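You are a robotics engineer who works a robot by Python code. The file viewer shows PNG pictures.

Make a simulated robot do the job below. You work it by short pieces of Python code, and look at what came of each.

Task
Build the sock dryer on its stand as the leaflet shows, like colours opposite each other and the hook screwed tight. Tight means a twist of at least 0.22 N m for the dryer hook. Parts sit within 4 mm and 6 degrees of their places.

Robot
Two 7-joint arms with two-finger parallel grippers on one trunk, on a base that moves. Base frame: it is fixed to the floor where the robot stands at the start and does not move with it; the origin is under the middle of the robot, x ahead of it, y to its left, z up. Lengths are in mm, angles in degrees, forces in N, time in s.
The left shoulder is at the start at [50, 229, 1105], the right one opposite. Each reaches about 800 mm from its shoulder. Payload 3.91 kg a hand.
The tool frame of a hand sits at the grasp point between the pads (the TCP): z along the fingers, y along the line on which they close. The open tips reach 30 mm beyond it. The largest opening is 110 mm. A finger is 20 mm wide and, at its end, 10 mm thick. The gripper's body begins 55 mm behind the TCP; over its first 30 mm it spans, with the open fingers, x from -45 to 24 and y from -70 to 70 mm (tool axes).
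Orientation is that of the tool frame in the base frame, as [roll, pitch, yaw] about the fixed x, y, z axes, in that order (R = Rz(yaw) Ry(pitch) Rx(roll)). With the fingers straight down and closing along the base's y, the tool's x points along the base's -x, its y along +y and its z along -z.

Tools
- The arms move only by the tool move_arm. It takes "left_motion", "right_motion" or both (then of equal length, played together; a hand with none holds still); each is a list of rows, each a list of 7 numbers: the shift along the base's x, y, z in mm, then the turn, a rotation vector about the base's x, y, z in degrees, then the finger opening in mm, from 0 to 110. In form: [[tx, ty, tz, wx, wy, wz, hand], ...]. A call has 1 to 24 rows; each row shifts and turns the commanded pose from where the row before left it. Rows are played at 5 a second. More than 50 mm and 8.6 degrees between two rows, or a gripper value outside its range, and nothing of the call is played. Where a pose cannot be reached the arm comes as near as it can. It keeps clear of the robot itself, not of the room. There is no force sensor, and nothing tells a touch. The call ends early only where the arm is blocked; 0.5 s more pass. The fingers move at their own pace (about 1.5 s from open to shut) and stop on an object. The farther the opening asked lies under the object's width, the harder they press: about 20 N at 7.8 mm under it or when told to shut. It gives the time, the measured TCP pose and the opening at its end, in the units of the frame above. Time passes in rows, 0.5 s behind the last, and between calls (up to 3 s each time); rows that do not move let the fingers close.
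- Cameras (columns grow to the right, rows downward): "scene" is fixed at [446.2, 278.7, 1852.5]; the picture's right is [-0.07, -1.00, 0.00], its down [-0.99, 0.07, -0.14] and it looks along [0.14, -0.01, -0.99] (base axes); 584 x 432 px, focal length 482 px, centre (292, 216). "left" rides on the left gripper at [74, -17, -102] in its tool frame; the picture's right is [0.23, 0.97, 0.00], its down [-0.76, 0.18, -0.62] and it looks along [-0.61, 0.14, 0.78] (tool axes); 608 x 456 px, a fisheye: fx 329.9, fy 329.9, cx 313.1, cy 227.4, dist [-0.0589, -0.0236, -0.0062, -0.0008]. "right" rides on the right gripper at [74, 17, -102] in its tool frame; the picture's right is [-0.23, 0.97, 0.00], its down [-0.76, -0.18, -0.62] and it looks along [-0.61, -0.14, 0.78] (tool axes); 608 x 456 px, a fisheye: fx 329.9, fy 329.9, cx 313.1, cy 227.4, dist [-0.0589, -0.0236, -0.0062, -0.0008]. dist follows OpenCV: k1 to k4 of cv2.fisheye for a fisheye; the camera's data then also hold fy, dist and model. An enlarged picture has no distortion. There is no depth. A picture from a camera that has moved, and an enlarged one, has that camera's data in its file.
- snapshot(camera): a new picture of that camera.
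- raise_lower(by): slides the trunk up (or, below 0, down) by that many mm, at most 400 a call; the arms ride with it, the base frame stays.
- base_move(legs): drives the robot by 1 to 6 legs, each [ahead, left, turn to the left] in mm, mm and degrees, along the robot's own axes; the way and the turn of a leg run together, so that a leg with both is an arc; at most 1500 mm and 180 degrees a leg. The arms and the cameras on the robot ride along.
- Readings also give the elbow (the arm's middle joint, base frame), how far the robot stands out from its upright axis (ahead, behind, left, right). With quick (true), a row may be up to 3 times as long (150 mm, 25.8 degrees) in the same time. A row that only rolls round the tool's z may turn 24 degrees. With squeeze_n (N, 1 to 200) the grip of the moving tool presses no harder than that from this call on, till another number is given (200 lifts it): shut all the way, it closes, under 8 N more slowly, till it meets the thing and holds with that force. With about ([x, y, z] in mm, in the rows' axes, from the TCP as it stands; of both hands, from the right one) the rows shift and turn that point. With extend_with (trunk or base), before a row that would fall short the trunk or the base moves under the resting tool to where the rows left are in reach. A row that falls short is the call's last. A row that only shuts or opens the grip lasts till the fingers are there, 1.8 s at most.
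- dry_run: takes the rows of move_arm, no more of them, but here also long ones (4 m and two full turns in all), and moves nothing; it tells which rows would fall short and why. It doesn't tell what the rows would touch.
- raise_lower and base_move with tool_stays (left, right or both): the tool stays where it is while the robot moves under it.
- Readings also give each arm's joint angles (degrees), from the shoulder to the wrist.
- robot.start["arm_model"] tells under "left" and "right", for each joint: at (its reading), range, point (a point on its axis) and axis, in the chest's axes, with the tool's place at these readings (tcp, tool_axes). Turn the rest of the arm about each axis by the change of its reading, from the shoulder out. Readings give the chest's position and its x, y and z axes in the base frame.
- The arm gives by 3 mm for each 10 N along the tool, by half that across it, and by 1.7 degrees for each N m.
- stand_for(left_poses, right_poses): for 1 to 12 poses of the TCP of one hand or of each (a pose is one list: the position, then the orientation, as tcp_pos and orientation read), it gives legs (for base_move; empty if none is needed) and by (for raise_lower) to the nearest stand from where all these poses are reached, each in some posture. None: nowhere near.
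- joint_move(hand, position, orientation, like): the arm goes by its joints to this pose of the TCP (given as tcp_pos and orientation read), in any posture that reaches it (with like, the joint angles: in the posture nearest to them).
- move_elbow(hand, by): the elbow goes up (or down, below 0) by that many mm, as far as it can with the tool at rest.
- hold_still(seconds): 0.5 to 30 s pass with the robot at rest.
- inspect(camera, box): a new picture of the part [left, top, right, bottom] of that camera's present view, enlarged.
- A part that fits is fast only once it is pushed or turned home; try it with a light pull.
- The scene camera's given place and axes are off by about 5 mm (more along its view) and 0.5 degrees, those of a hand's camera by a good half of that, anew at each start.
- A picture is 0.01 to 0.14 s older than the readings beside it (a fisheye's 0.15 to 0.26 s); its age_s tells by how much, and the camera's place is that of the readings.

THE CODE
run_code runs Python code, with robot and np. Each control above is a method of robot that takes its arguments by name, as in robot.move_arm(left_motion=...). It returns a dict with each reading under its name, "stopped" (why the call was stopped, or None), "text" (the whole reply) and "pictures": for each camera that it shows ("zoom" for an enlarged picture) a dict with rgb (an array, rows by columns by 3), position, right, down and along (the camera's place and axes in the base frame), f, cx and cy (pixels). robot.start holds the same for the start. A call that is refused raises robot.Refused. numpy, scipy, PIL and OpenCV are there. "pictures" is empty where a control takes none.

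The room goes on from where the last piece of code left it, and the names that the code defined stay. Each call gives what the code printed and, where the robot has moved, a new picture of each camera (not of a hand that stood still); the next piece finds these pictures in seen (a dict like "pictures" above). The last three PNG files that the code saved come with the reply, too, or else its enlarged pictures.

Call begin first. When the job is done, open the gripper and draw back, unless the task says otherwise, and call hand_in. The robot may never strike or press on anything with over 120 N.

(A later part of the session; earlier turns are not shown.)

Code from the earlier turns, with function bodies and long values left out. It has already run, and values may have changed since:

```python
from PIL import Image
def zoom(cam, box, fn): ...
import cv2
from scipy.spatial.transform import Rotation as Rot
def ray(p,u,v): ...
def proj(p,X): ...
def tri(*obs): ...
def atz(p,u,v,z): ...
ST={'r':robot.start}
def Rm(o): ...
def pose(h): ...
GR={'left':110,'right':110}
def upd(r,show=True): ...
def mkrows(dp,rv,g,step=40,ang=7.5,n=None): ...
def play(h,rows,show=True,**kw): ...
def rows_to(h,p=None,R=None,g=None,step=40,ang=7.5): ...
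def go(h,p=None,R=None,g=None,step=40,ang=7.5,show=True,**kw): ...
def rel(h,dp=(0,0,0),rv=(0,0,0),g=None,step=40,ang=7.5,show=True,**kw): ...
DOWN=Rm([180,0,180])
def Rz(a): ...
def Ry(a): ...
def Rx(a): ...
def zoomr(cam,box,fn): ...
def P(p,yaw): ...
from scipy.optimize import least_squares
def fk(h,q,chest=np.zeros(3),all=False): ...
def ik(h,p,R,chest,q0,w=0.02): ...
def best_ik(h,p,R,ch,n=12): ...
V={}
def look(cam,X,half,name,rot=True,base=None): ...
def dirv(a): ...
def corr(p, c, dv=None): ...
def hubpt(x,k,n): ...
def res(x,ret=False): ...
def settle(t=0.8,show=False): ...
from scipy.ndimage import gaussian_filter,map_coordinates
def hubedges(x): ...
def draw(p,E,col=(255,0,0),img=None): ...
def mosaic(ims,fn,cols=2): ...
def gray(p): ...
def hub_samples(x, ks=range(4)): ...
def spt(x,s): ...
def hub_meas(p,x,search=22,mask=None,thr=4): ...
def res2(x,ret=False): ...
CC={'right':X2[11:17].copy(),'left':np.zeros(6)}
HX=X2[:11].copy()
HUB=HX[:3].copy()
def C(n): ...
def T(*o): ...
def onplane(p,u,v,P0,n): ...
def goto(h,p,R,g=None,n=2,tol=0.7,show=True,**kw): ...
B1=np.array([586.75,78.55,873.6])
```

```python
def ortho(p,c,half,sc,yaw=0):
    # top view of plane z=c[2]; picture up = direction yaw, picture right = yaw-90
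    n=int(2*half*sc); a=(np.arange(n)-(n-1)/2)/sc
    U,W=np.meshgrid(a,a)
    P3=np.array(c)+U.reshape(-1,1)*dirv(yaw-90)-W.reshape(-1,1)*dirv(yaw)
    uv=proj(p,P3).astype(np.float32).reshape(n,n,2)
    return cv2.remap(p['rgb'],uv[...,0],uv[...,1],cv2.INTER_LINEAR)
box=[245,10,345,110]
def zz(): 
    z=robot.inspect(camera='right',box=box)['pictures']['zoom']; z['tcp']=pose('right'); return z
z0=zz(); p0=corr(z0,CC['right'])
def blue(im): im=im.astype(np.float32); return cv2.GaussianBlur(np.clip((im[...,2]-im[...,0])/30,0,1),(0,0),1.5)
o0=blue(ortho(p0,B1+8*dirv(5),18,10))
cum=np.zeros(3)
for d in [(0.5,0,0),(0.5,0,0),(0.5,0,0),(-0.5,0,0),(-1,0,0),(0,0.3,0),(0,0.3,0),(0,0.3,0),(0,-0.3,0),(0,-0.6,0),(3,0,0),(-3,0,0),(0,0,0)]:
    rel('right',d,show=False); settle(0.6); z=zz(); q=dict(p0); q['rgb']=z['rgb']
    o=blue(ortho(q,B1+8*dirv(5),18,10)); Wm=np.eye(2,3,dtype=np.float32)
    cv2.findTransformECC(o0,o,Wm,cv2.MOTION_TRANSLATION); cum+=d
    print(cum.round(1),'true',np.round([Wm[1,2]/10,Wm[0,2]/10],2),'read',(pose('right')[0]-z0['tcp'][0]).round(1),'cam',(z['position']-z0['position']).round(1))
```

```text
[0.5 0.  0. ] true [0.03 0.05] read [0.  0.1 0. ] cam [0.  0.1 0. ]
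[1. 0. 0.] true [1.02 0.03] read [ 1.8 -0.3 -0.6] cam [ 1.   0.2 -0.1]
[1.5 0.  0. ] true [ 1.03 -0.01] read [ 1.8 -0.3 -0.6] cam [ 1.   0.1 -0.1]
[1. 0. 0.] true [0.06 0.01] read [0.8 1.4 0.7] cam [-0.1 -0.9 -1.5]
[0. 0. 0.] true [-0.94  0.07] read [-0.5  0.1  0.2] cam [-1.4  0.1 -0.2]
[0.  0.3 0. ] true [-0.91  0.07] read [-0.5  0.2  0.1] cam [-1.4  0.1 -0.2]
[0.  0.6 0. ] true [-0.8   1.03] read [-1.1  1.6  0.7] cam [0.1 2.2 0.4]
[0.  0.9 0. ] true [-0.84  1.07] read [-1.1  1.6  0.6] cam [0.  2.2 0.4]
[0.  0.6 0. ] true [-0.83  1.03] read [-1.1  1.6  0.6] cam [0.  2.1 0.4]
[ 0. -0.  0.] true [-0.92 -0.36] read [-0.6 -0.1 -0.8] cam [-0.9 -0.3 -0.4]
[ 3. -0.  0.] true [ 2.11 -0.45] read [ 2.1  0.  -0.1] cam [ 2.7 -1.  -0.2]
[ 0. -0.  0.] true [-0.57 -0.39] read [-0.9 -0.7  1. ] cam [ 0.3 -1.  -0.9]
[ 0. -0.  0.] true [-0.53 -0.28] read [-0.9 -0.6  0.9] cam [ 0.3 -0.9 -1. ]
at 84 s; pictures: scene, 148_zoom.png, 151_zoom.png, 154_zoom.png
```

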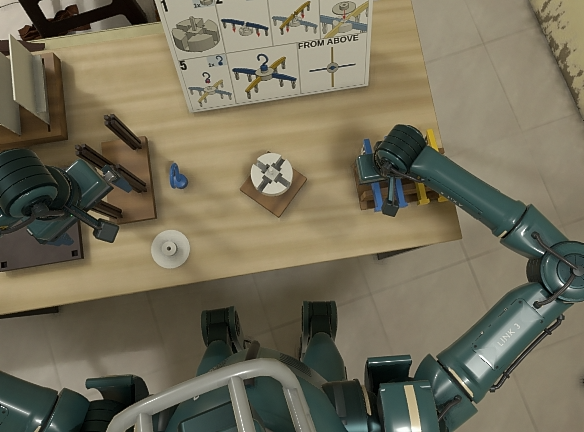

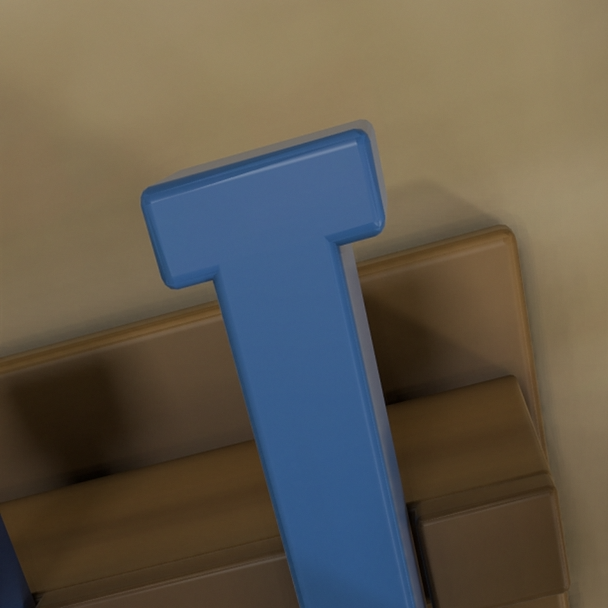

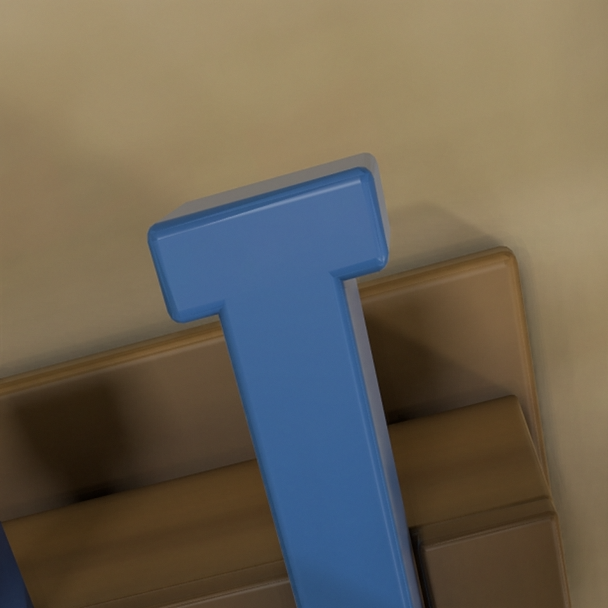

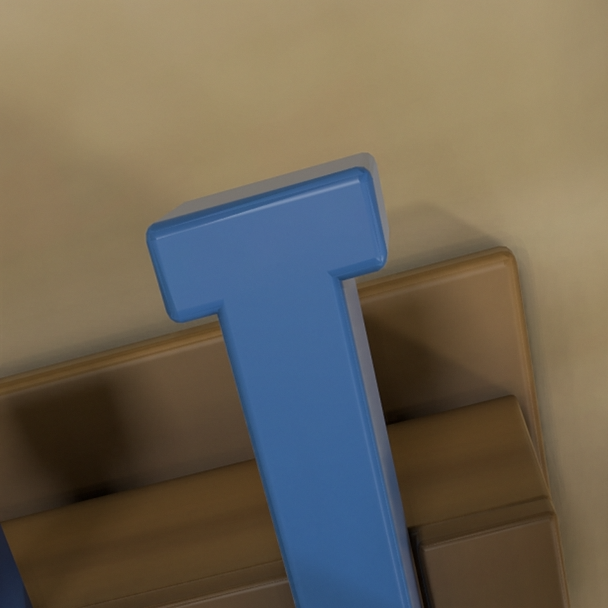

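```python
CMD={'right':[np.array([648.5,83.05,915.9]),pose('right')[1]],'left':list(pose('left'))}
def mv(h,p=None,R=None,g=None,step=40,ang=7.5,wait=0.6,show=True,learn=0.25,**kw):
    p0,R0=CMD[h]
    p=p0 if p is None else np.array(p,float); R=R0 if R is None else R
    rows=mkrows(p-p0,(R*R0.inv()).as_rotvec(degrees=True),GR[h] if g is None else g,step,ang)
    before=pose(h)[0]
    r=play(h,rows,False,**kw)
    if wait: settle(wait)
    pm,Rmm=pose(h); e=pm-p; er=(Rmm*R.inv()).as_rotvec(degrees=True)
    if r['stopped'] or np.linalg.norm(e)>6:
        print('!! off target',e.round(1),er.round(1),r['stopped']); CMD[h]=[pm,Rmm]
    else:
        k=learn if (wait and np.linalg.norm(pm-before)>1.5) else 0
        CMD[h]=[p+k*e,Rot.from_rotvec(k*er,degrees=True)*R]
    if show: print('t',ST['r']['clock'],h,pm,'err',e.round(1),er.round(1),'grip',ST['r'][h+'_grip_width'],'q',np.round(ST['r'][h+'_joint angles']))
    return r
def dm(h,dp=(0,0,0),rv=(0,0,0),**kw):
    return mv(h,CMD[h][0]+np.array(dp,float),Rot.from_rotvec(np.array(rv,float),degrees=True)*CMD[h][1],**kw)
def toolcam(z):
    # the picture with its camera given in the tool frame (no reading noise)
    h=z['cam']; c=CC[h]; sg=1 if h=='right' else -1
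    if h not in TC:
        p=robot.start['pictures'][h]; Rt=Rm(robot.start[h+'_orientation']).inv()
        TC[h]={k:Rt.apply(np.array(p[k],float)) for k in('right','down','along')}
    dR=Rot.from_rotvec(c[3:],degrees=True); q=dict(z)
    q['position']=np.array([74,17*sg,-102.])+c[:3]
    for k in TC[h]: q[k]=dR.apply(TC[h][k])
    return q
TC={}
def handcam(z):
    # camera in a 'level' tool frame: origin TCP, x away from camera, y = tool y, z up
    q=toolcam(z); F=np.array([-1,1,-1.])
    for k in('position','right','down','along'): q[k]=q[k]*F
    return q
for n in ['g1','g2','g3','g4','g5','g6','g7','a1','a2','a3']:
    p=V[n]; Rt=p['tcp'][1].inv(); print(n,Rt.apply(p['position']-p['tcp'][0]).round(1),Rt.apply(p['along']).round(4),Rt.apply(p['right']).round(4))
toolcam(V['g1']); print(TC)
mv('right',B1+63*dirv(5)+[0,0,35],Rz(5)*DOWN)
mv('right',B1+63*dirv(5)+[0,0,7.5],Rz(5)*DOWN,step=8)
z=look('right',B1+40*dirv(5),130,'b1')
```

```text
g1 [  71.9   18.9 -101.3] [-0.6076 -0.1404  0.7817] [-2.261e-01  9.742e-01 -7.000e-04]
g2 [  74.8   17.2 -101.8] [-0.6079 -0.1412  0.7814] [-2.262e-01  9.741e-01 -1.000e-04]
g3 [  75.5   18.6 -100.8] [-0.6095 -0.1417  0.7801] [-2.264e-01  9.741e-01  1.000e-04]
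g4 [  73.4   16.8 -102.2] [-0.6048 -0.1437  0.7833] [-0.2286  0.9735  0.0023]
g5 [  74.1   16.7 -100.1] [-0.6055 -0.1435  0.7828] [-0.2271  0.9739  0.0027]
g6 [  75.    17.5 -102. ] [-0.6075 -0.141   0.7818] [-2.269e-01  9.740e-01 -7.000e-04]
g7 [  71.7   17.8 -100.8] [-0.6052 -0.1428  0.7832] [-0.228   0.9736  0.0013]
a1 [  73.1   17.  -102.2] [-0.6073 -0.1422  0.7816] [-2.279e-01  9.737e-01  1.000e-04]
a2 [  74.5   17.5 -101.9] [-0.6085 -0.1404  0.781 ] [-0.2277  0.9737 -0.0023]
a3 [  72.3   16.3 -100.5] [-0.6068 -0.1413  0.7822] [-2.263e-01  9.740e-01  4.000e-04]
{'right': {'right': array([-0.228 ,  0.9737, -0.0015]), 'down': array([-0.7619, -0.1794, -0.6223]), 'along': array([-0.6061, -0.1407,  0.7827])}}
t 85.4 right [649.6  84.7 909.1] err [0.1 0.7 0.5] [-0.1  0.1 -0.3] grip 30.2 q [ 103.   53. -108.  103.  -84.   81. -137.]
t 87.3 right [649.5  85.5 882. ] err [-0.   1.5  0.9] [-0.1  0.1 -0.3] grip 30.2 q [ 100.   53. -109.  103.  -87.   78. -136.]
at 87 s; pictures: scene, right, b1.png
```

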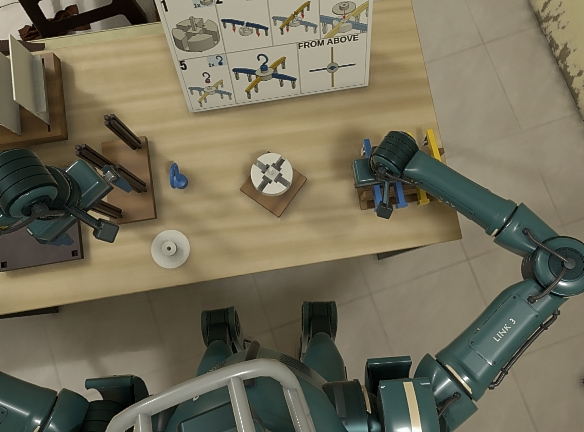

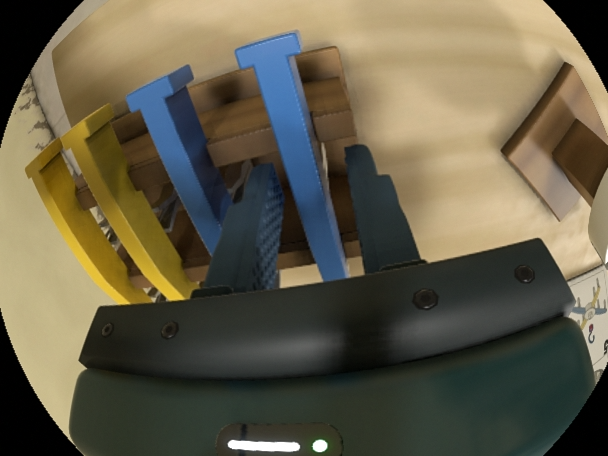

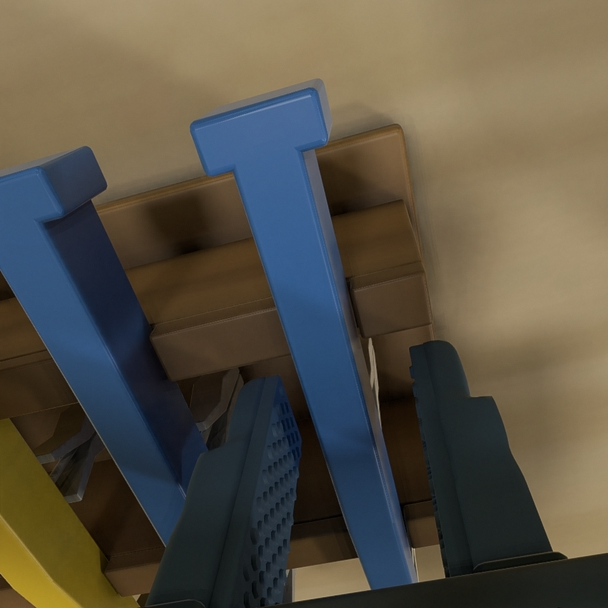

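```python
ns=['g1','g2','g3','g4','g5','g6','g7','a1','a2','a3']
M_=np.mean([V[n]['tcp'][1].inv().as_matrix()@np.stack([V[n][k] for k in('right','down','along')],1) for n in ns],0)
u_,_,vt=np.linalg.svd(M_); M_=u_@vt
TC['right']={k:M_[:,i] for i,k in enumerate(('right','down','along'))}
AW,AT,AB,AH=20.7,7.8,11.8,23.5
def armedges(s0,t0,z0,yaw=0,L=60):
    o=np.array([s0,t0,z0]); es,et=dirv(yaw),dirv(yaw+90)
    pts=[(L,-AB/2),(AT,-AB/2),(AT,-AW/2),(0,-AW/2),(0,AW/2),(AT,AW/2),(AT,AB/2),(L,AB/2)]
    P_=[o+a*es+b*et for a,b in pts]
    return list(zip(P_[:-1],P_[1:]))
def orthogrid(p,c,half,sc,E=(),yaw=0,grid=5):
    im=np.ascontiguousarray(ortho(p,c,half,sc,yaw)); n=im.shape[0]
    def px(P3):
        d=np.array(P3)-c; return np.array([d@dirv(yaw-90)*sc+(n-1)/2,-d@dirv(yaw)*sc+(n-1)/2])
    if grid:
        for a in np.arange(-half//grid*grid,half+1,grid):
            for b in np.arange(-half//grid*grid,half+1,grid):
                cv2.circle(im,(int((n-1)/2+a*sc+.5),int((n-1)/2+b*sc+.5)),2 if a==0 or b==0 else 1,(0,255,0),-1)
    for a,b in E: cv2.line(im,tuple(np.round(px(a)*16).astype(int)),tuple(np.round(px(b)*16).astype(int)),(255,0,0),1,cv2.LINE_AA,4)
    return im
Image.fromarray(orthogrid(handcam(V['b1']),np.array([-35,0,-7.8]),40,10,armedges(-63,0,-7.8))).save('o.png')
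```

```text
at 87 s; pictures: o.png
```

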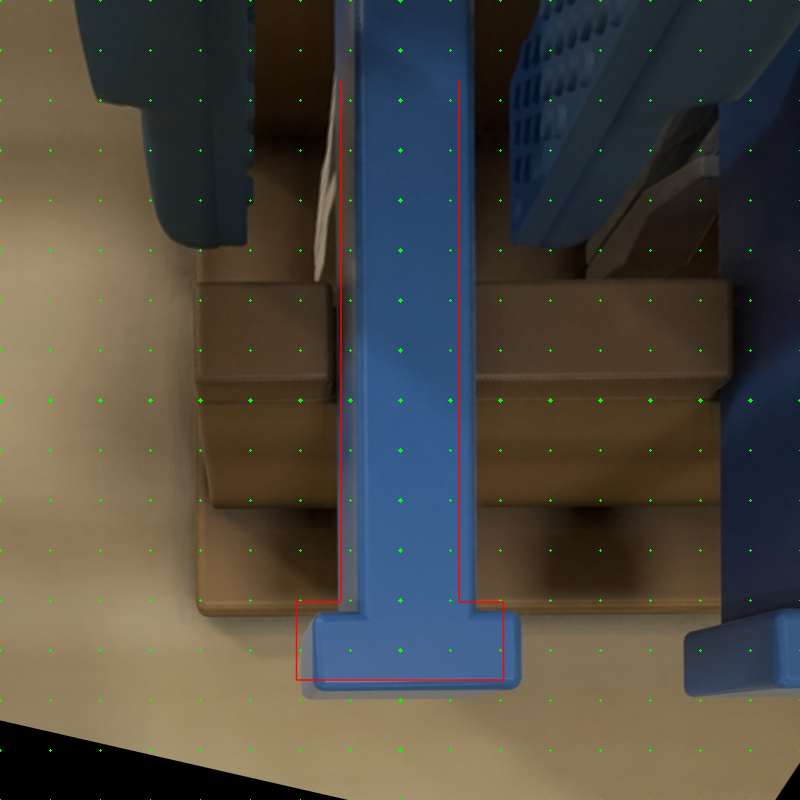

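```python
dm('right',-1.5*dirv(95),learn=0)
def handlook(name,box=(205,0,405,200),h='right'):
    z=robot.inspect(camera=h,box=list(box))['pictures']['zoom']; z['tcp']=pose(h); z['cam']=h; V[name]=z; return z
handlook('b2'); i1=orthogrid(handcam(V['b2']),np.array([-45,0,-7.8]),30,10,armedges(-64,0,-7.8))
mv('right',g=14,wait=0); mv('right',g=0,wait=0.8)
handlook('b3'); i2=orthogrid(handcam(V['b3']),np.array([-45,0,-7.8]),30,10,armedges(-64,0,-7.8))
mosaic([i1,i2],'o.png')
```

```text
t 88.3 right [649.3  83.4 880.4] err [-0.3  0.5 -0.9] [-0.1  0.1 -0.2] grip 30.2 q [ 100.   53. -109.  103.  -87.   78. -136.]
t 88.9 right [649.2  83.6 880.4] err [-0.4  0.7 -0.9] [-0.2 -0.2 -0.3] grip 13.9 q [ 100.   53. -109.  103.  -87.   78. -136.]
t 90.3 right [649.2  83.7 880.4] err [-0.4  0.8 -0.9] [-0.1 -0.2 -0.2] grip 10.8 q [ 100.   53. -109.  103.  -87.   78. -136.]
at 90 s; pictures: scene, right, o.png
```

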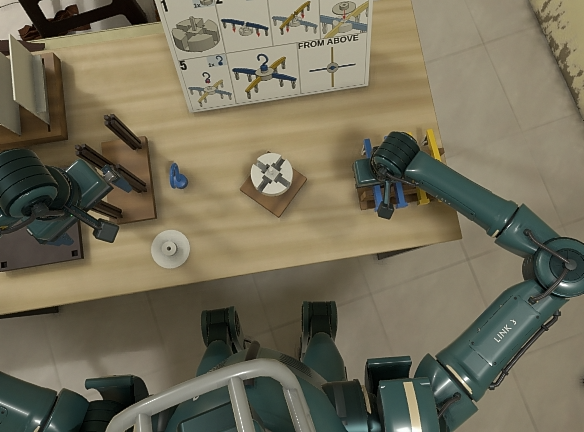

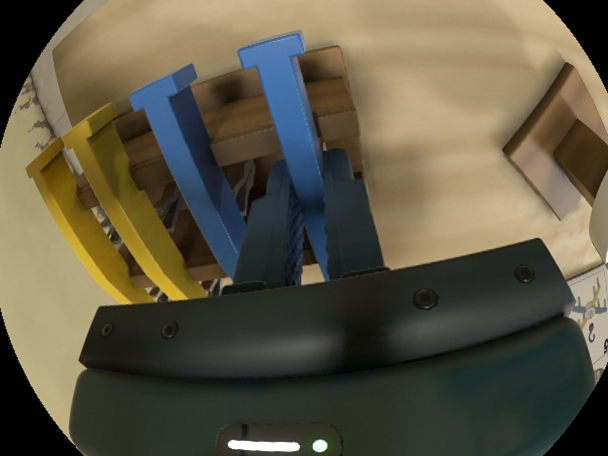

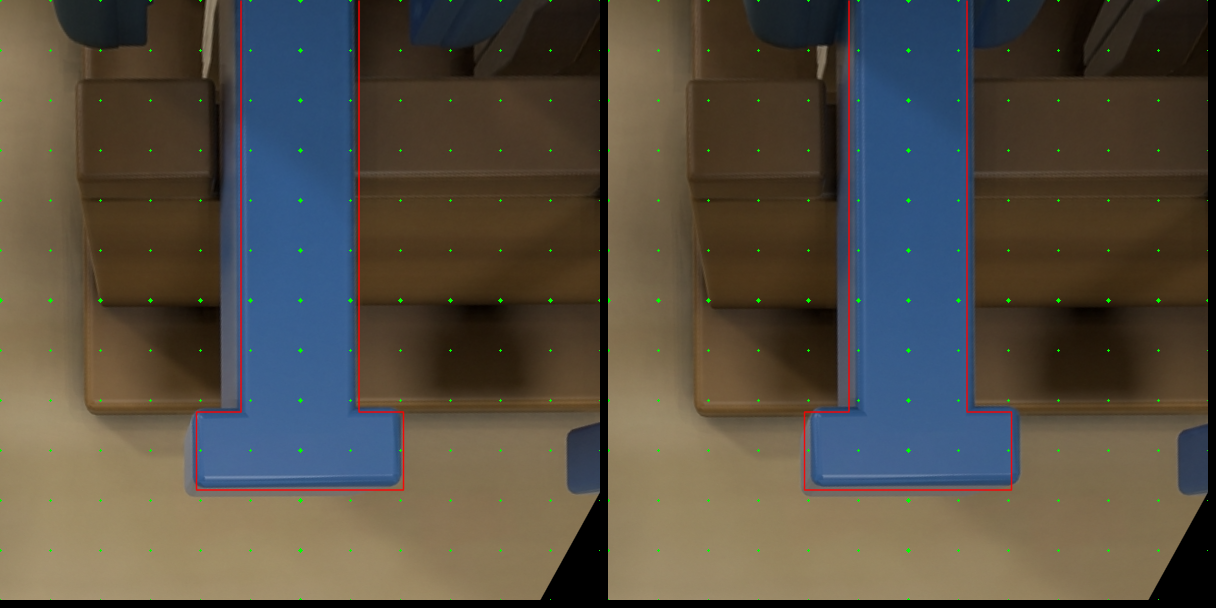

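```python
dm('right',[0,0,15],step=4)
handlook('b4'); i1=orthogrid(handcam(V['b4']),np.array([-45,0,-7.8]),30,10,armedges(-63.7,-0.7,-7.8))
dm('right',[0,0,110],step=15)
handlook('b5'); i2=orthogrid(handcam(V['b5']),np.array([-45,0,-7.8]),30,10,armedges(-63.7,-0.7,-7.8))
mosaic([i1,i2],'o.png')
```

```text
t 92.1 right [649.1  84.2 896.5] err [-0.5  1.3  0.2] [-0.2 -0.2 -0.3] grip 10.8 q [ 101.   54. -108.  103.  -86.   80. -136.]
t 94.8 right [ 647.9   82.5 1008.1] err [-1.6 -0.7  1.7] [-0.1 -0.2 -0.2] grip 10.8 q [ 112.   53. -102.  101.  -77.   93. -138.]
at 95 s; pictures: scene, right, o.png
```

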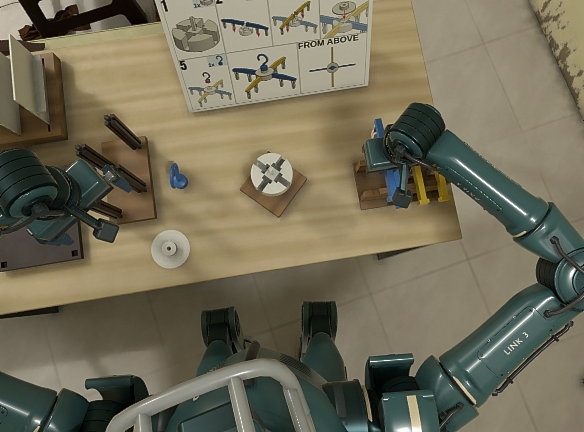

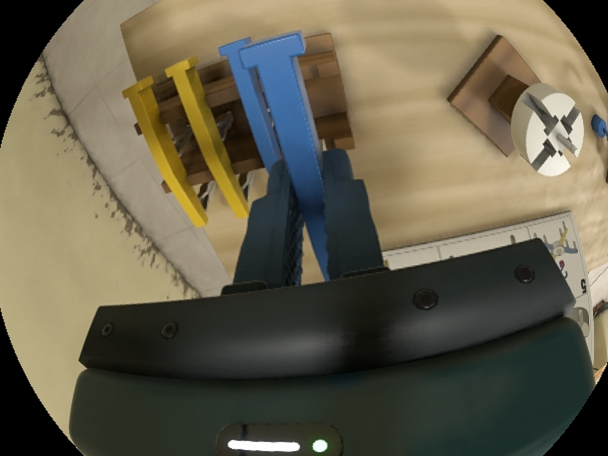

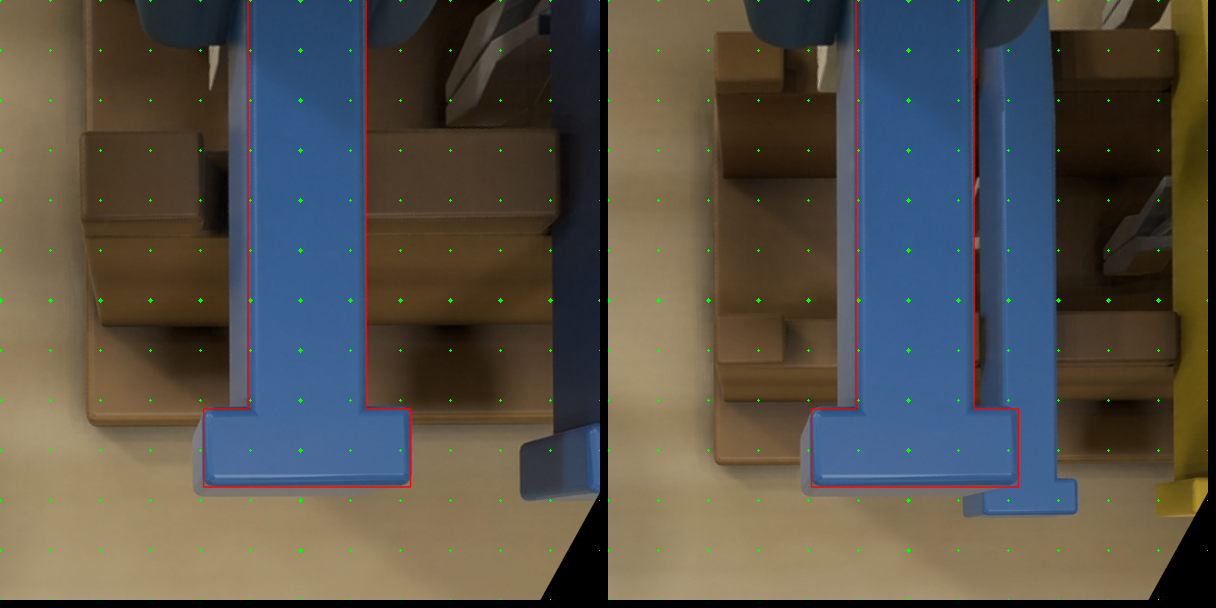

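```python
RT=12.08
def slotpose(k,held,dz):
    a=HX[3]+90*k
    return HUB+(RT-held[0])*dirv(a)-held[1]*dirv(a+90)+[0,0,-held[2]+dz],Rz(a)*DOWN
def armmask(p,held,pad=1.2):
    m=np.zeros(p['rgb'].shape[:2],np.uint8); s0,t0,z0=held[:3]
    for (a,b,w,zl,zh) in [(-pad,AT+pad,AW/2+pad,-AH,0),(0,90,AB/2+pad,-AH,0),(-s0-13,-s0+13,22,-30,60)]:
        P3=np.array([[s0+s,t0+t,z0+z] for s in(a,b) for t in(-w,w) for z in(zl,zh)])
        cv2.fillConvexPoly(m,cv2.convexHull(proj(p,P3).astype(np.int32)),1)
    return m
def hubfit(z,guess,held=None,search=14,extra=None):
    # hub pose (x,y,z,yaw of the working slot) in the level hand frame
    p=handcam(z); x=HX.copy(); x[:4]=guess
    mask=armmask(p,held) if held is not None else np.zeros(p['rgb'].shape[:2],np.uint8)
    im=p['rgb'].astype(int); sat=(im.max(2)-im.min(2))/(im.max(2)+1.)
    if extra: mask=mask|cv2.dilate(((im[...,2]-im[...,0])>20).astype(np.uint8),np.ones((7,7),np.uint8))
    for it,sr in enumerate((search,2)):
        M=hub_meas2(p,x,sr,mask)
        def f(v):
            y=x.copy(); y[:4]=v
            P3=np.array([spt(y,s) for s,_,_ in M])
            return ((proj(p,P3)-np.array([m[1] for m in M]))*np.array([m[2] for m in M])).sum(1)
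        s=least_squares(lambda v:np.r_[f(v),(v[2]-guess[2])/1.0],x[:4],loss='cauchy'); x[:4]=s.x
    return x,len(M),float(np.median(np.abs(f(s.x)))),p,M
def hub_meas2(p,x,search,mask,thr=4):
    g=gray(p); S=hub_samples(x); H,W=g.shape
    P3=np.array([spt(x,s) for s in S]); uv=proj(p,P3)
    tg=proj(p,np.array([spt(x,(s[0],s[1],s[2],s[3]+.01)) for s in S]))-uv
    nn=np.stack([-tg[:,1],tg[:,0]],1); nn/=np.linalg.norm(nn,axis=1)[:,None]
    nn*=np.sign(((proj(p,P3+np.array([s[4] for s in S]))-uv)*nn).sum(1))[:,None]
    def I(q): return map_coordinates(g,[q[...,1],q[...,0]],order=1,mode='nearest')
    def ok(q):
        i=(q[:,0]>5)&(q[:,0]<W-5)&(q[:,1]>5)&(q[:,1]<H-5)
        return i&(mask[np.clip(q[:,1],0,H-1).astype(int),np.clip(q[:,0],0,W-1).astype(int)]==0)
    best=(-1e9,0,0)
    for dx in range(-search,search+1):
        for dy in range(-search,search+1):
            q=uv+[dx,dy]; sc=(np.clip(I(q-1.5*nn)-I(q+1.5*nn),-25,25)*ok(q)).sum()
            if sc>best[0]: best=(sc,dx,dy)
    q=uv+best[1:]; ts=np.arange(-4,4.01,.25); M=[]; o=ok(q)
    for i,s in enumerate(S):
        if not o[i]: continue
        l=q[i]+ts[:,None]*nn[i]; d=I(l-.75*nn[i])-I(l+.75*nn[i]); j=d.argmax()
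        if d[j]>thr and 0<j<len(ts)-1: M.append((s,l[j],nn[i]))
    return M
def slotcheck(k,held,name,search=20,box=(195,0,345,110)):
    z=handlook(name,box); p0,R0=CMD['right']; yaw=(R0*DOWN.inv()).as_rotvec(degrees=True)[2]
    d=Rz(-yaw).apply(HUB-p0); guess=np.r_[d,(HX[3]+90*k-yaw+180)%360-180]
    x,n,e,p,M=hubfit(z,guess,held,search)
    tgt=x[:3]+RT*dirv(x[3]); err=np.r_[tgt[:2]-held[:2],x[2]-held[2],x[3]]
    print('slot minus head: s,t,z,yaw',err.round(2),'n',n,'res',round(e,2),'guess z',round(guess[2]-held[2],1))
    im=draw(p,hubedges(x)); im=draw(p,armedges(*held[:3]),(255,255,0),im); im=draw(p,armedges(held[0],held[1],held[2]-AH),(0,255,0),im)
    for s_,q,_ in M: cv2.circle(im,tuple(np.round(q).astype(int)),2,(255,0,255),-1)
    mosaic([im,p['rgb']],'o.png')
    return err,yaw
held=np.array([-63.6,-0.7,-7.8])
p,R=slotpose(0,held,105); mv('right',p,R,step=25)
p,R=slotpose(0,held,34); mv('right',p,R,step=15)
err,yaw=slotcheck(0,held,'s1')
```

```text
t 97.5 right [ 733.1  248.8 1004.7] err [-1.2 -1.  -0.5] [ 0.  -0.4  0.4] grip 10.8 q [ 109.   19. -104.   72.  -71.   88.  -90.]
t 99.6 right [733.5 248.8 933.2] err [-0.8 -1.  -1. ] [ 0.  -0.1 -0. ] grip 10.8 q [ 102.   19. -107.   74.  -75.   81.  -89.]
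slot minus head: s,t,z,yaw [ -0.42  -0.16 -31.46  -0.05] n 49 res 0.23 guess z -33.8
at 100 s; pictures: scene, right, o.png
```

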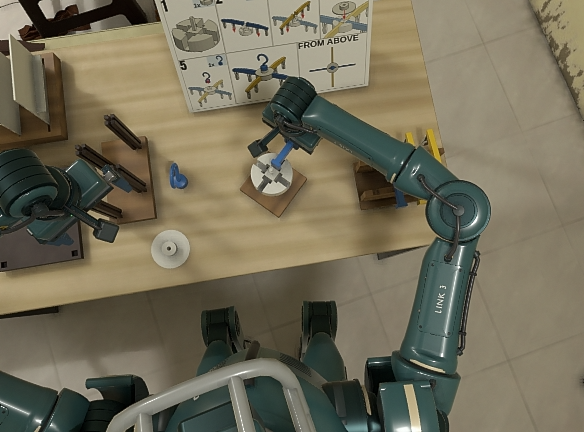

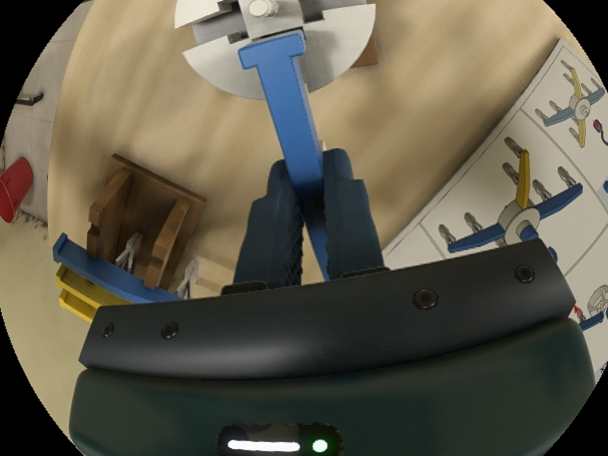

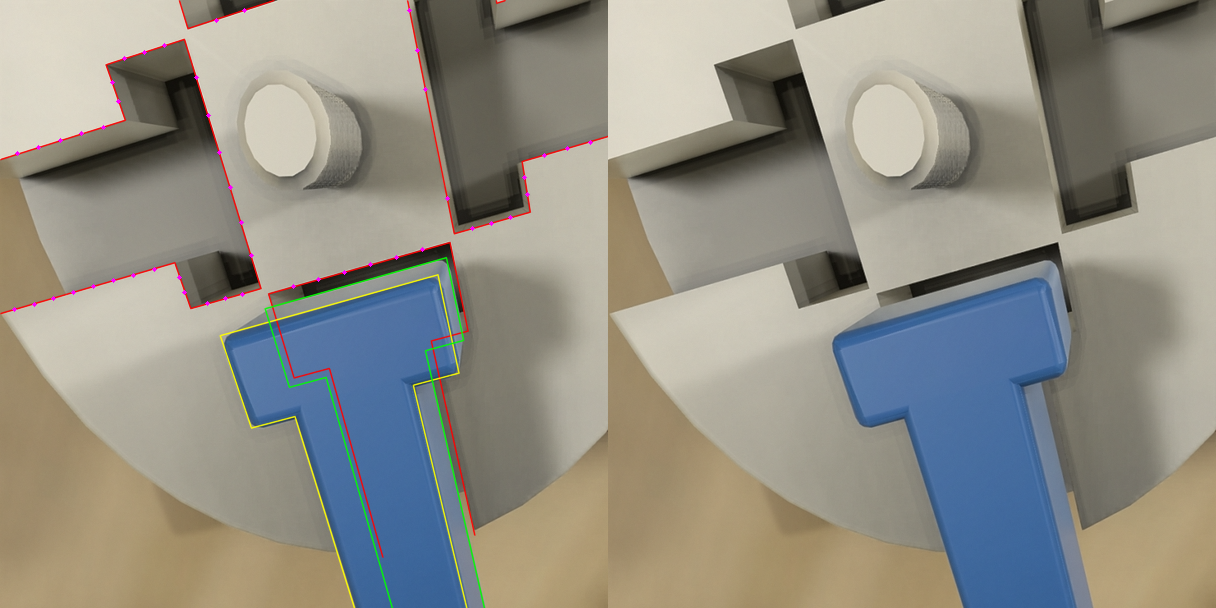

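```python
def fix(err,yaw,dz,gain=1.0,step=3):
    d=Rz(yaw).apply([err[0]*gain,err[1]*gain,0])+[0,0,dz]
    dm('right',d,learn=0,step=step)
fix(err,yaw,-5.5)
err,yaw=slotcheck(0,held,'s2')
```

```text
t 100.8 right [733.9 250.  928.1] err [ 0.2  0.3 -0.3] [ 0.  -0.1 -0. ] grip 10.8 q [ 102.   19. -107.   74.  -76.   81.  -88.]
slot minus head: s,t,z,yaw [ -0.39  -0.23 -26.62  -0.06] n 37 res 0.2 guess z -28.3
at 101 s; pictures: scene, right, o.png
```

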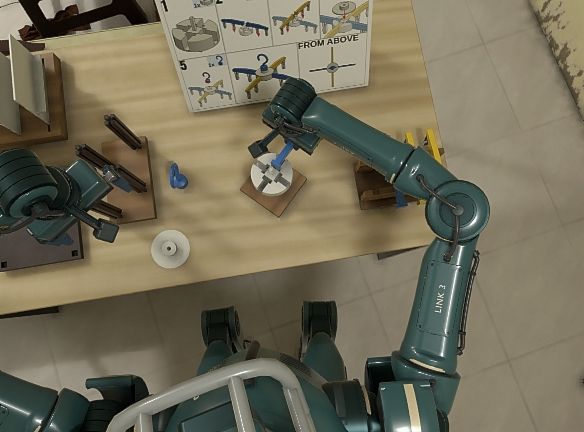

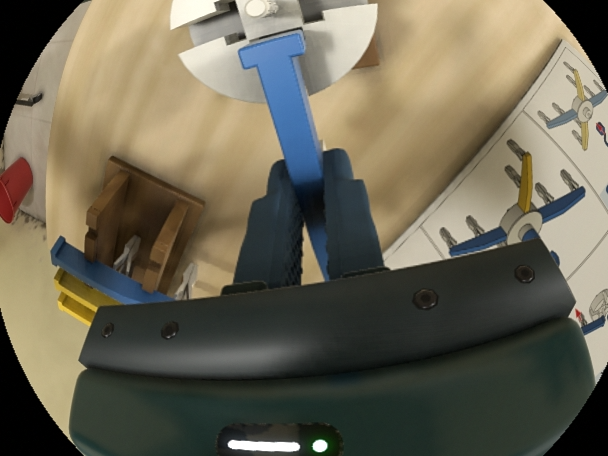

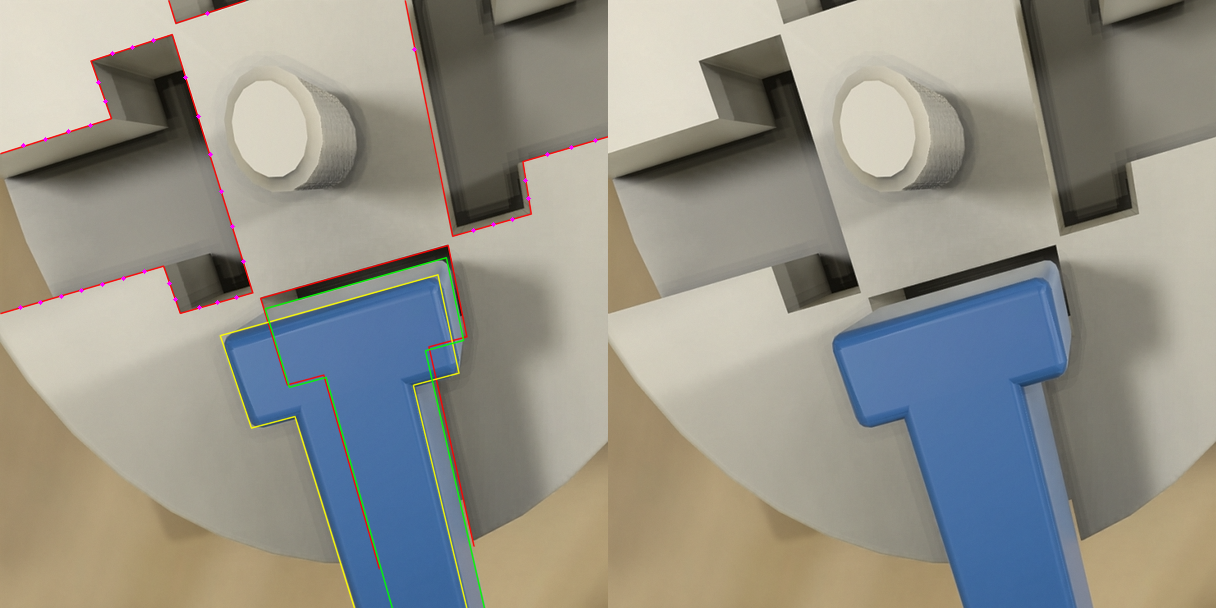

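```python
fix(err,yaw,-1.5)
err,yaw=slotcheck(0,held,'s3')
```

```text
t 101.8 right [733.6 250.1 928.1] err [0.4 0.3 1.2] [ 0.  -0.1 -0. ] grip 10.8 q [ 102.   19. -107.   74.  -76.   81.  -88.]
slot minus head: s,t,z,yaw [ -0.42  -0.21 -25.53  -0.06] n 37 res 0.16 guess z -26.8
at 102 s; pictures: scene, o.png
```

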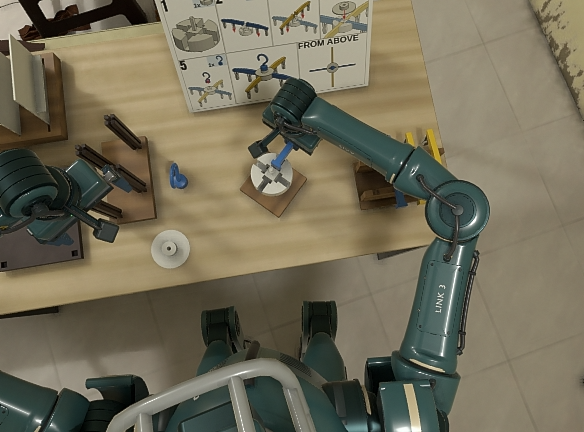

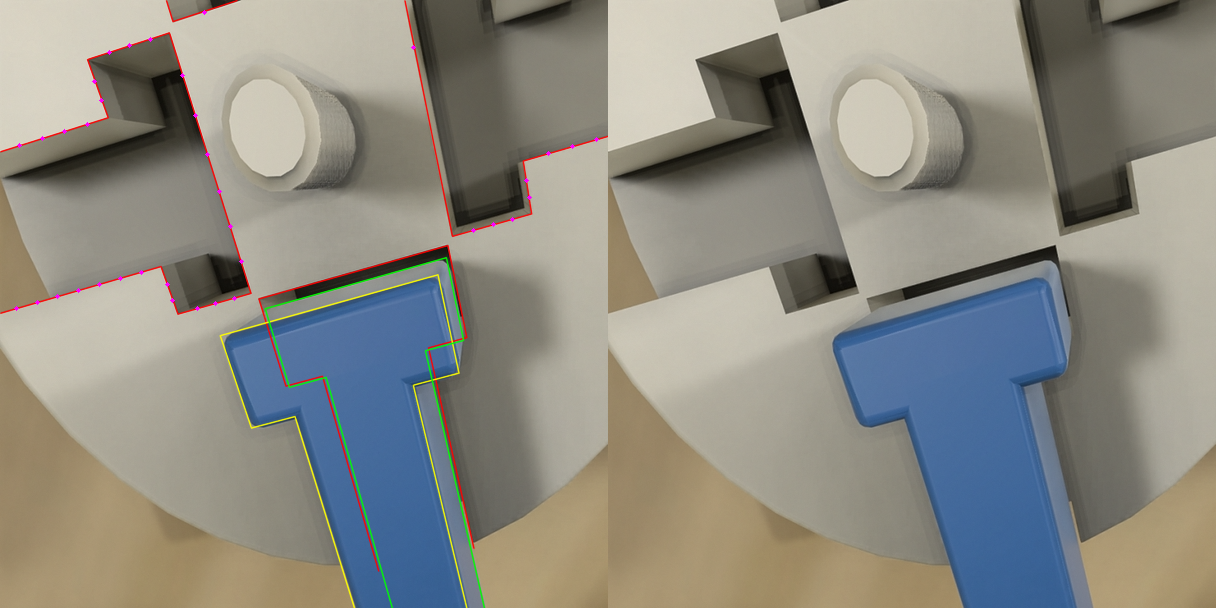

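```python
def inhand(n0,n1,held,color='b'):
    out=[]
    for n in(n0,n1):
        im=ortho(handcam(V[n]),np.array([held[0]+12,held[1],held[2]]),17,10).astype(np.float32)
        m=(im[...,2]-im[...,0]-25)/30 if color=='b' else ((im[...,0]+im[...,1])/2-im[...,2]-75)/25
        out.append(cv2.GaussianBlur(np.clip(m,0,1),(0,0),1.5))
    Wm=np.eye(2,3,dtype=np.float32); cv2.findTransformECC(out[0],out[1],Wm,cv2.MOTION_AFFINE)
    c=np.array([170,290.]); d=Wm[:,:2]@c+Wm[:,2]-c
    print('in-hand shift of head: s %.2f t %.2f scale %.3f'%(-d[1]/10,-d[0]/10,Wm[0,0]))
dm('right',[0,0,-4],learn=0,step=1)
err,yaw=slotcheck(0,held,'s4'); inhand('s3','s4',held)
```

```text
t 103.5 right [733.2 249.1 923.3] err [-0.  -0.7  0.4] [ 0.  -0.1 -0. ] grip 10.8 q [ 101.   19. -107.   74.  -76.   80.  -88.]
slot minus head: s,t,z,yaw [  0.14   0.18 -21.35  -0.05] n 35 res 0.22 guess z -22.8
in-hand shift of head: s 0.01 t -0.01 scale 1.000
at 104 s; pictures: scene, right, o.png
```

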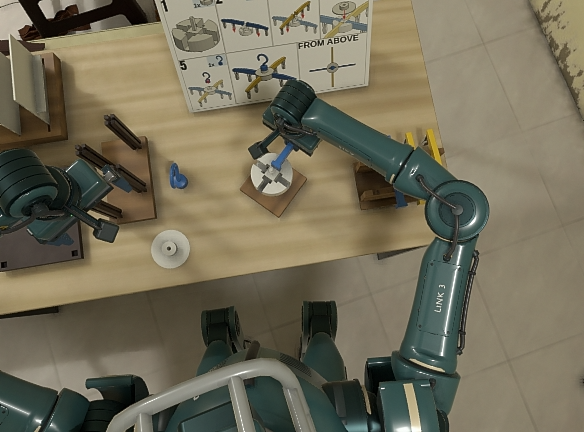

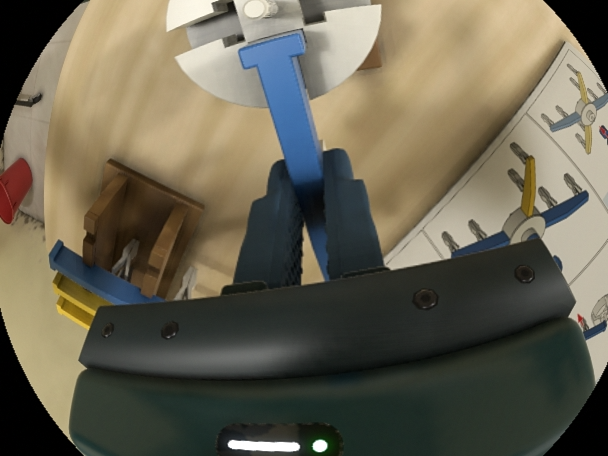

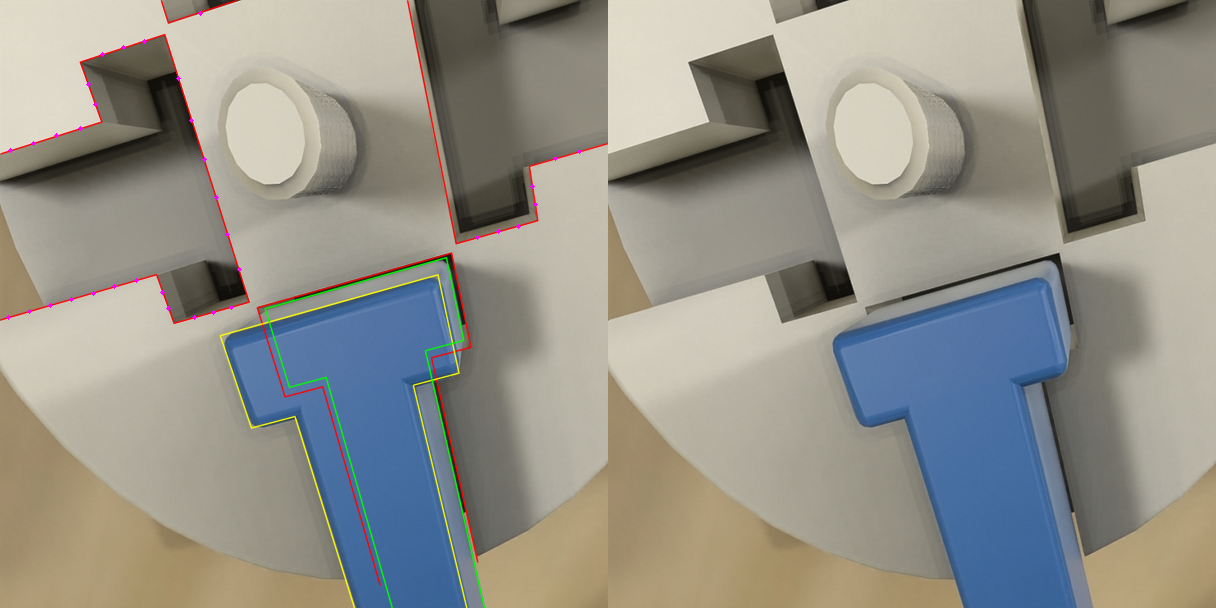

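```python
dm('right',[0,0,-9],learn=0,step=1.5)
err,yaw=slotcheck(0,held,'s5'); inhand('s3','s5',held)
if abs(err[2]+12.4)<1.5:
    dm('right',[0,0,-9],learn=0,step=1.5)
    err,yaw=slotcheck(0,held,'s6'); inhand('s3','s6',held)
```

```text
t 105.6 right [733.1 248.9 913.1] err [-0.1 -0.9 -0.8] [ 0.  -0.1 -0. ] grip 10.8 q [ 100.   19. -108.   74.  -76.   80.  -88.]
slot minus head: s,t,z,yaw [ -0.23  -0.19 -11.62   0.19] n 28 res 0.19 guess z -13.8
in-hand shift of head: s 0.03 t -0.04 scale 0.994
t 107.8 right [733.5 249.9 905.4] err [0.3 0.1 0.5] [ 0.  -0.1 -0. ] grip 10.8 q [ 100.   19. -108.   74.  -77.   79.  -88.]
slot minus head: s,t,z,yaw [ 0.41  0.16 -4.03  0.17] n 31 res 0.25 guess z -4.8
in-hand shift of head: s 0.04 t -0.05 scale 0.992
at 108 s; pictures: scene, right, o.png
```

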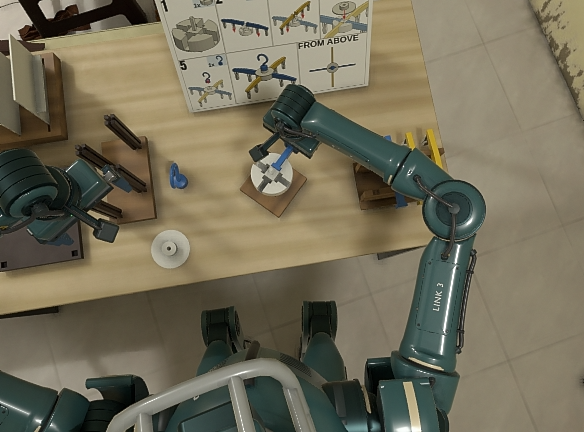

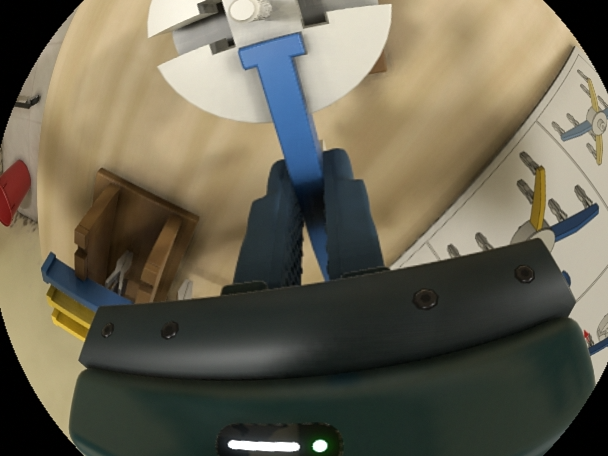

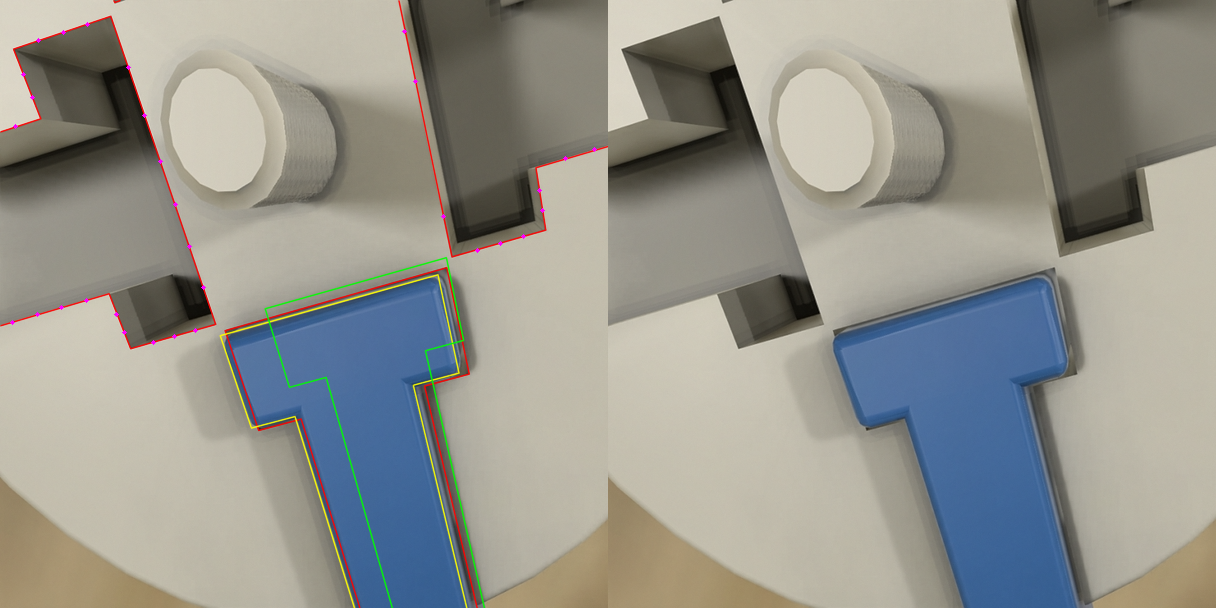

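```python
dm('right',[0,0,-4],learn=0,step=1)
err,yaw=slotcheck(0,held,'s7'); inhand('s3','s7',held)
dm('right',[0,0,-2],learn=0,step=1)
err,yaw=slotcheck(0,held,'s8'); inhand('s3','s8',held)
```

```text
t 109.5 right [732.9 249.3 902.1] err [-0.3 -0.5  1.2] [ 0.  -0.1 -0. ] grip 10.8 q [  99.   19. -108.   74.  -77.   78.  -88.]
slot minus head: s,t,z,yaw [-0.17  0.59 -0.11 -0.02] n 30 res 0.28 guess z -0.8
in-hand shift of head: s 0.04 t -0.05 scale 0.988
t 110.9 right [732.8 249.5 898.6] err [-0.4 -0.3 -0.3] [-0.   0.   0.1] grip 10.8 q [  99.   19. -108.   74.  -77.   78.  -88.]
slot minus head: s,t,z,yaw [ 0.45 -0.12  1.58 -0.08] n 30 res 0.32 guess z 1.2
in-hand shift of head: s 0.22 t -0.22 scale 0.958
at 111 s; pictures: scene, right, o.png
```

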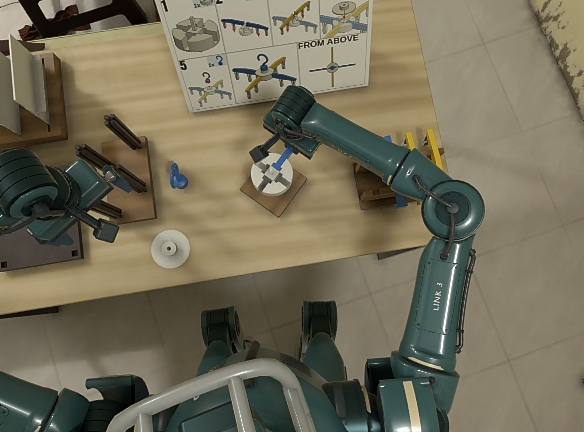

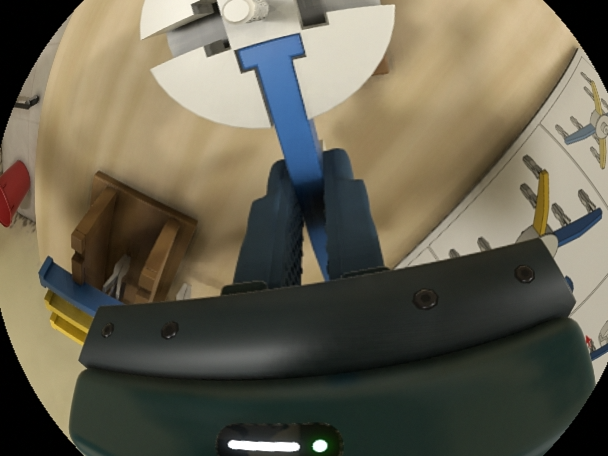

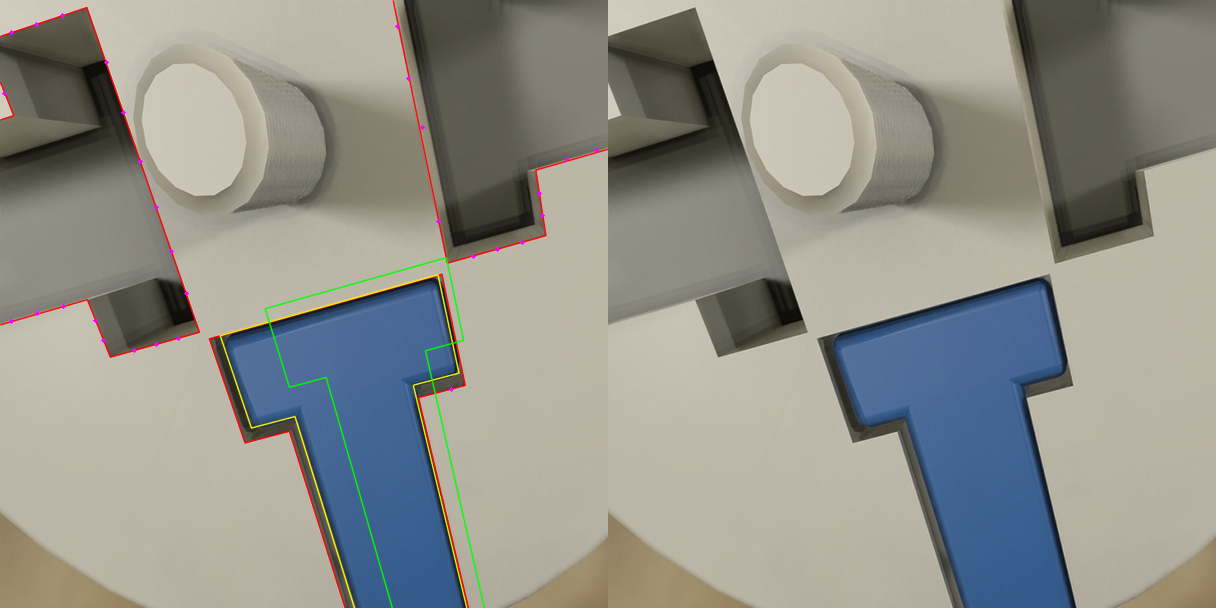

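```python
dm('right',[0,0,-1.5],learn=0,step=1.5)
err,yaw=slotcheck(0,held,'s9'); inhand('s8','s9',held)
```

```text
t 111.9 right [732.8 249.5 898.4] err [-0.4 -0.3  1. ] [ 0.2 -0.  -0. ] grip 10.8 q [  99.   19. -108.   74.  -77.   78.  -88.]
slot minus head: s,t,z,yaw [ 0.5  -0.12  1.62 -0.07] n 31 res 0.26 guess z 2.7
in-hand shift of head: s 0.04 t -0.00 scale 0.998
at 112 s; pictures: scene, o.png
```

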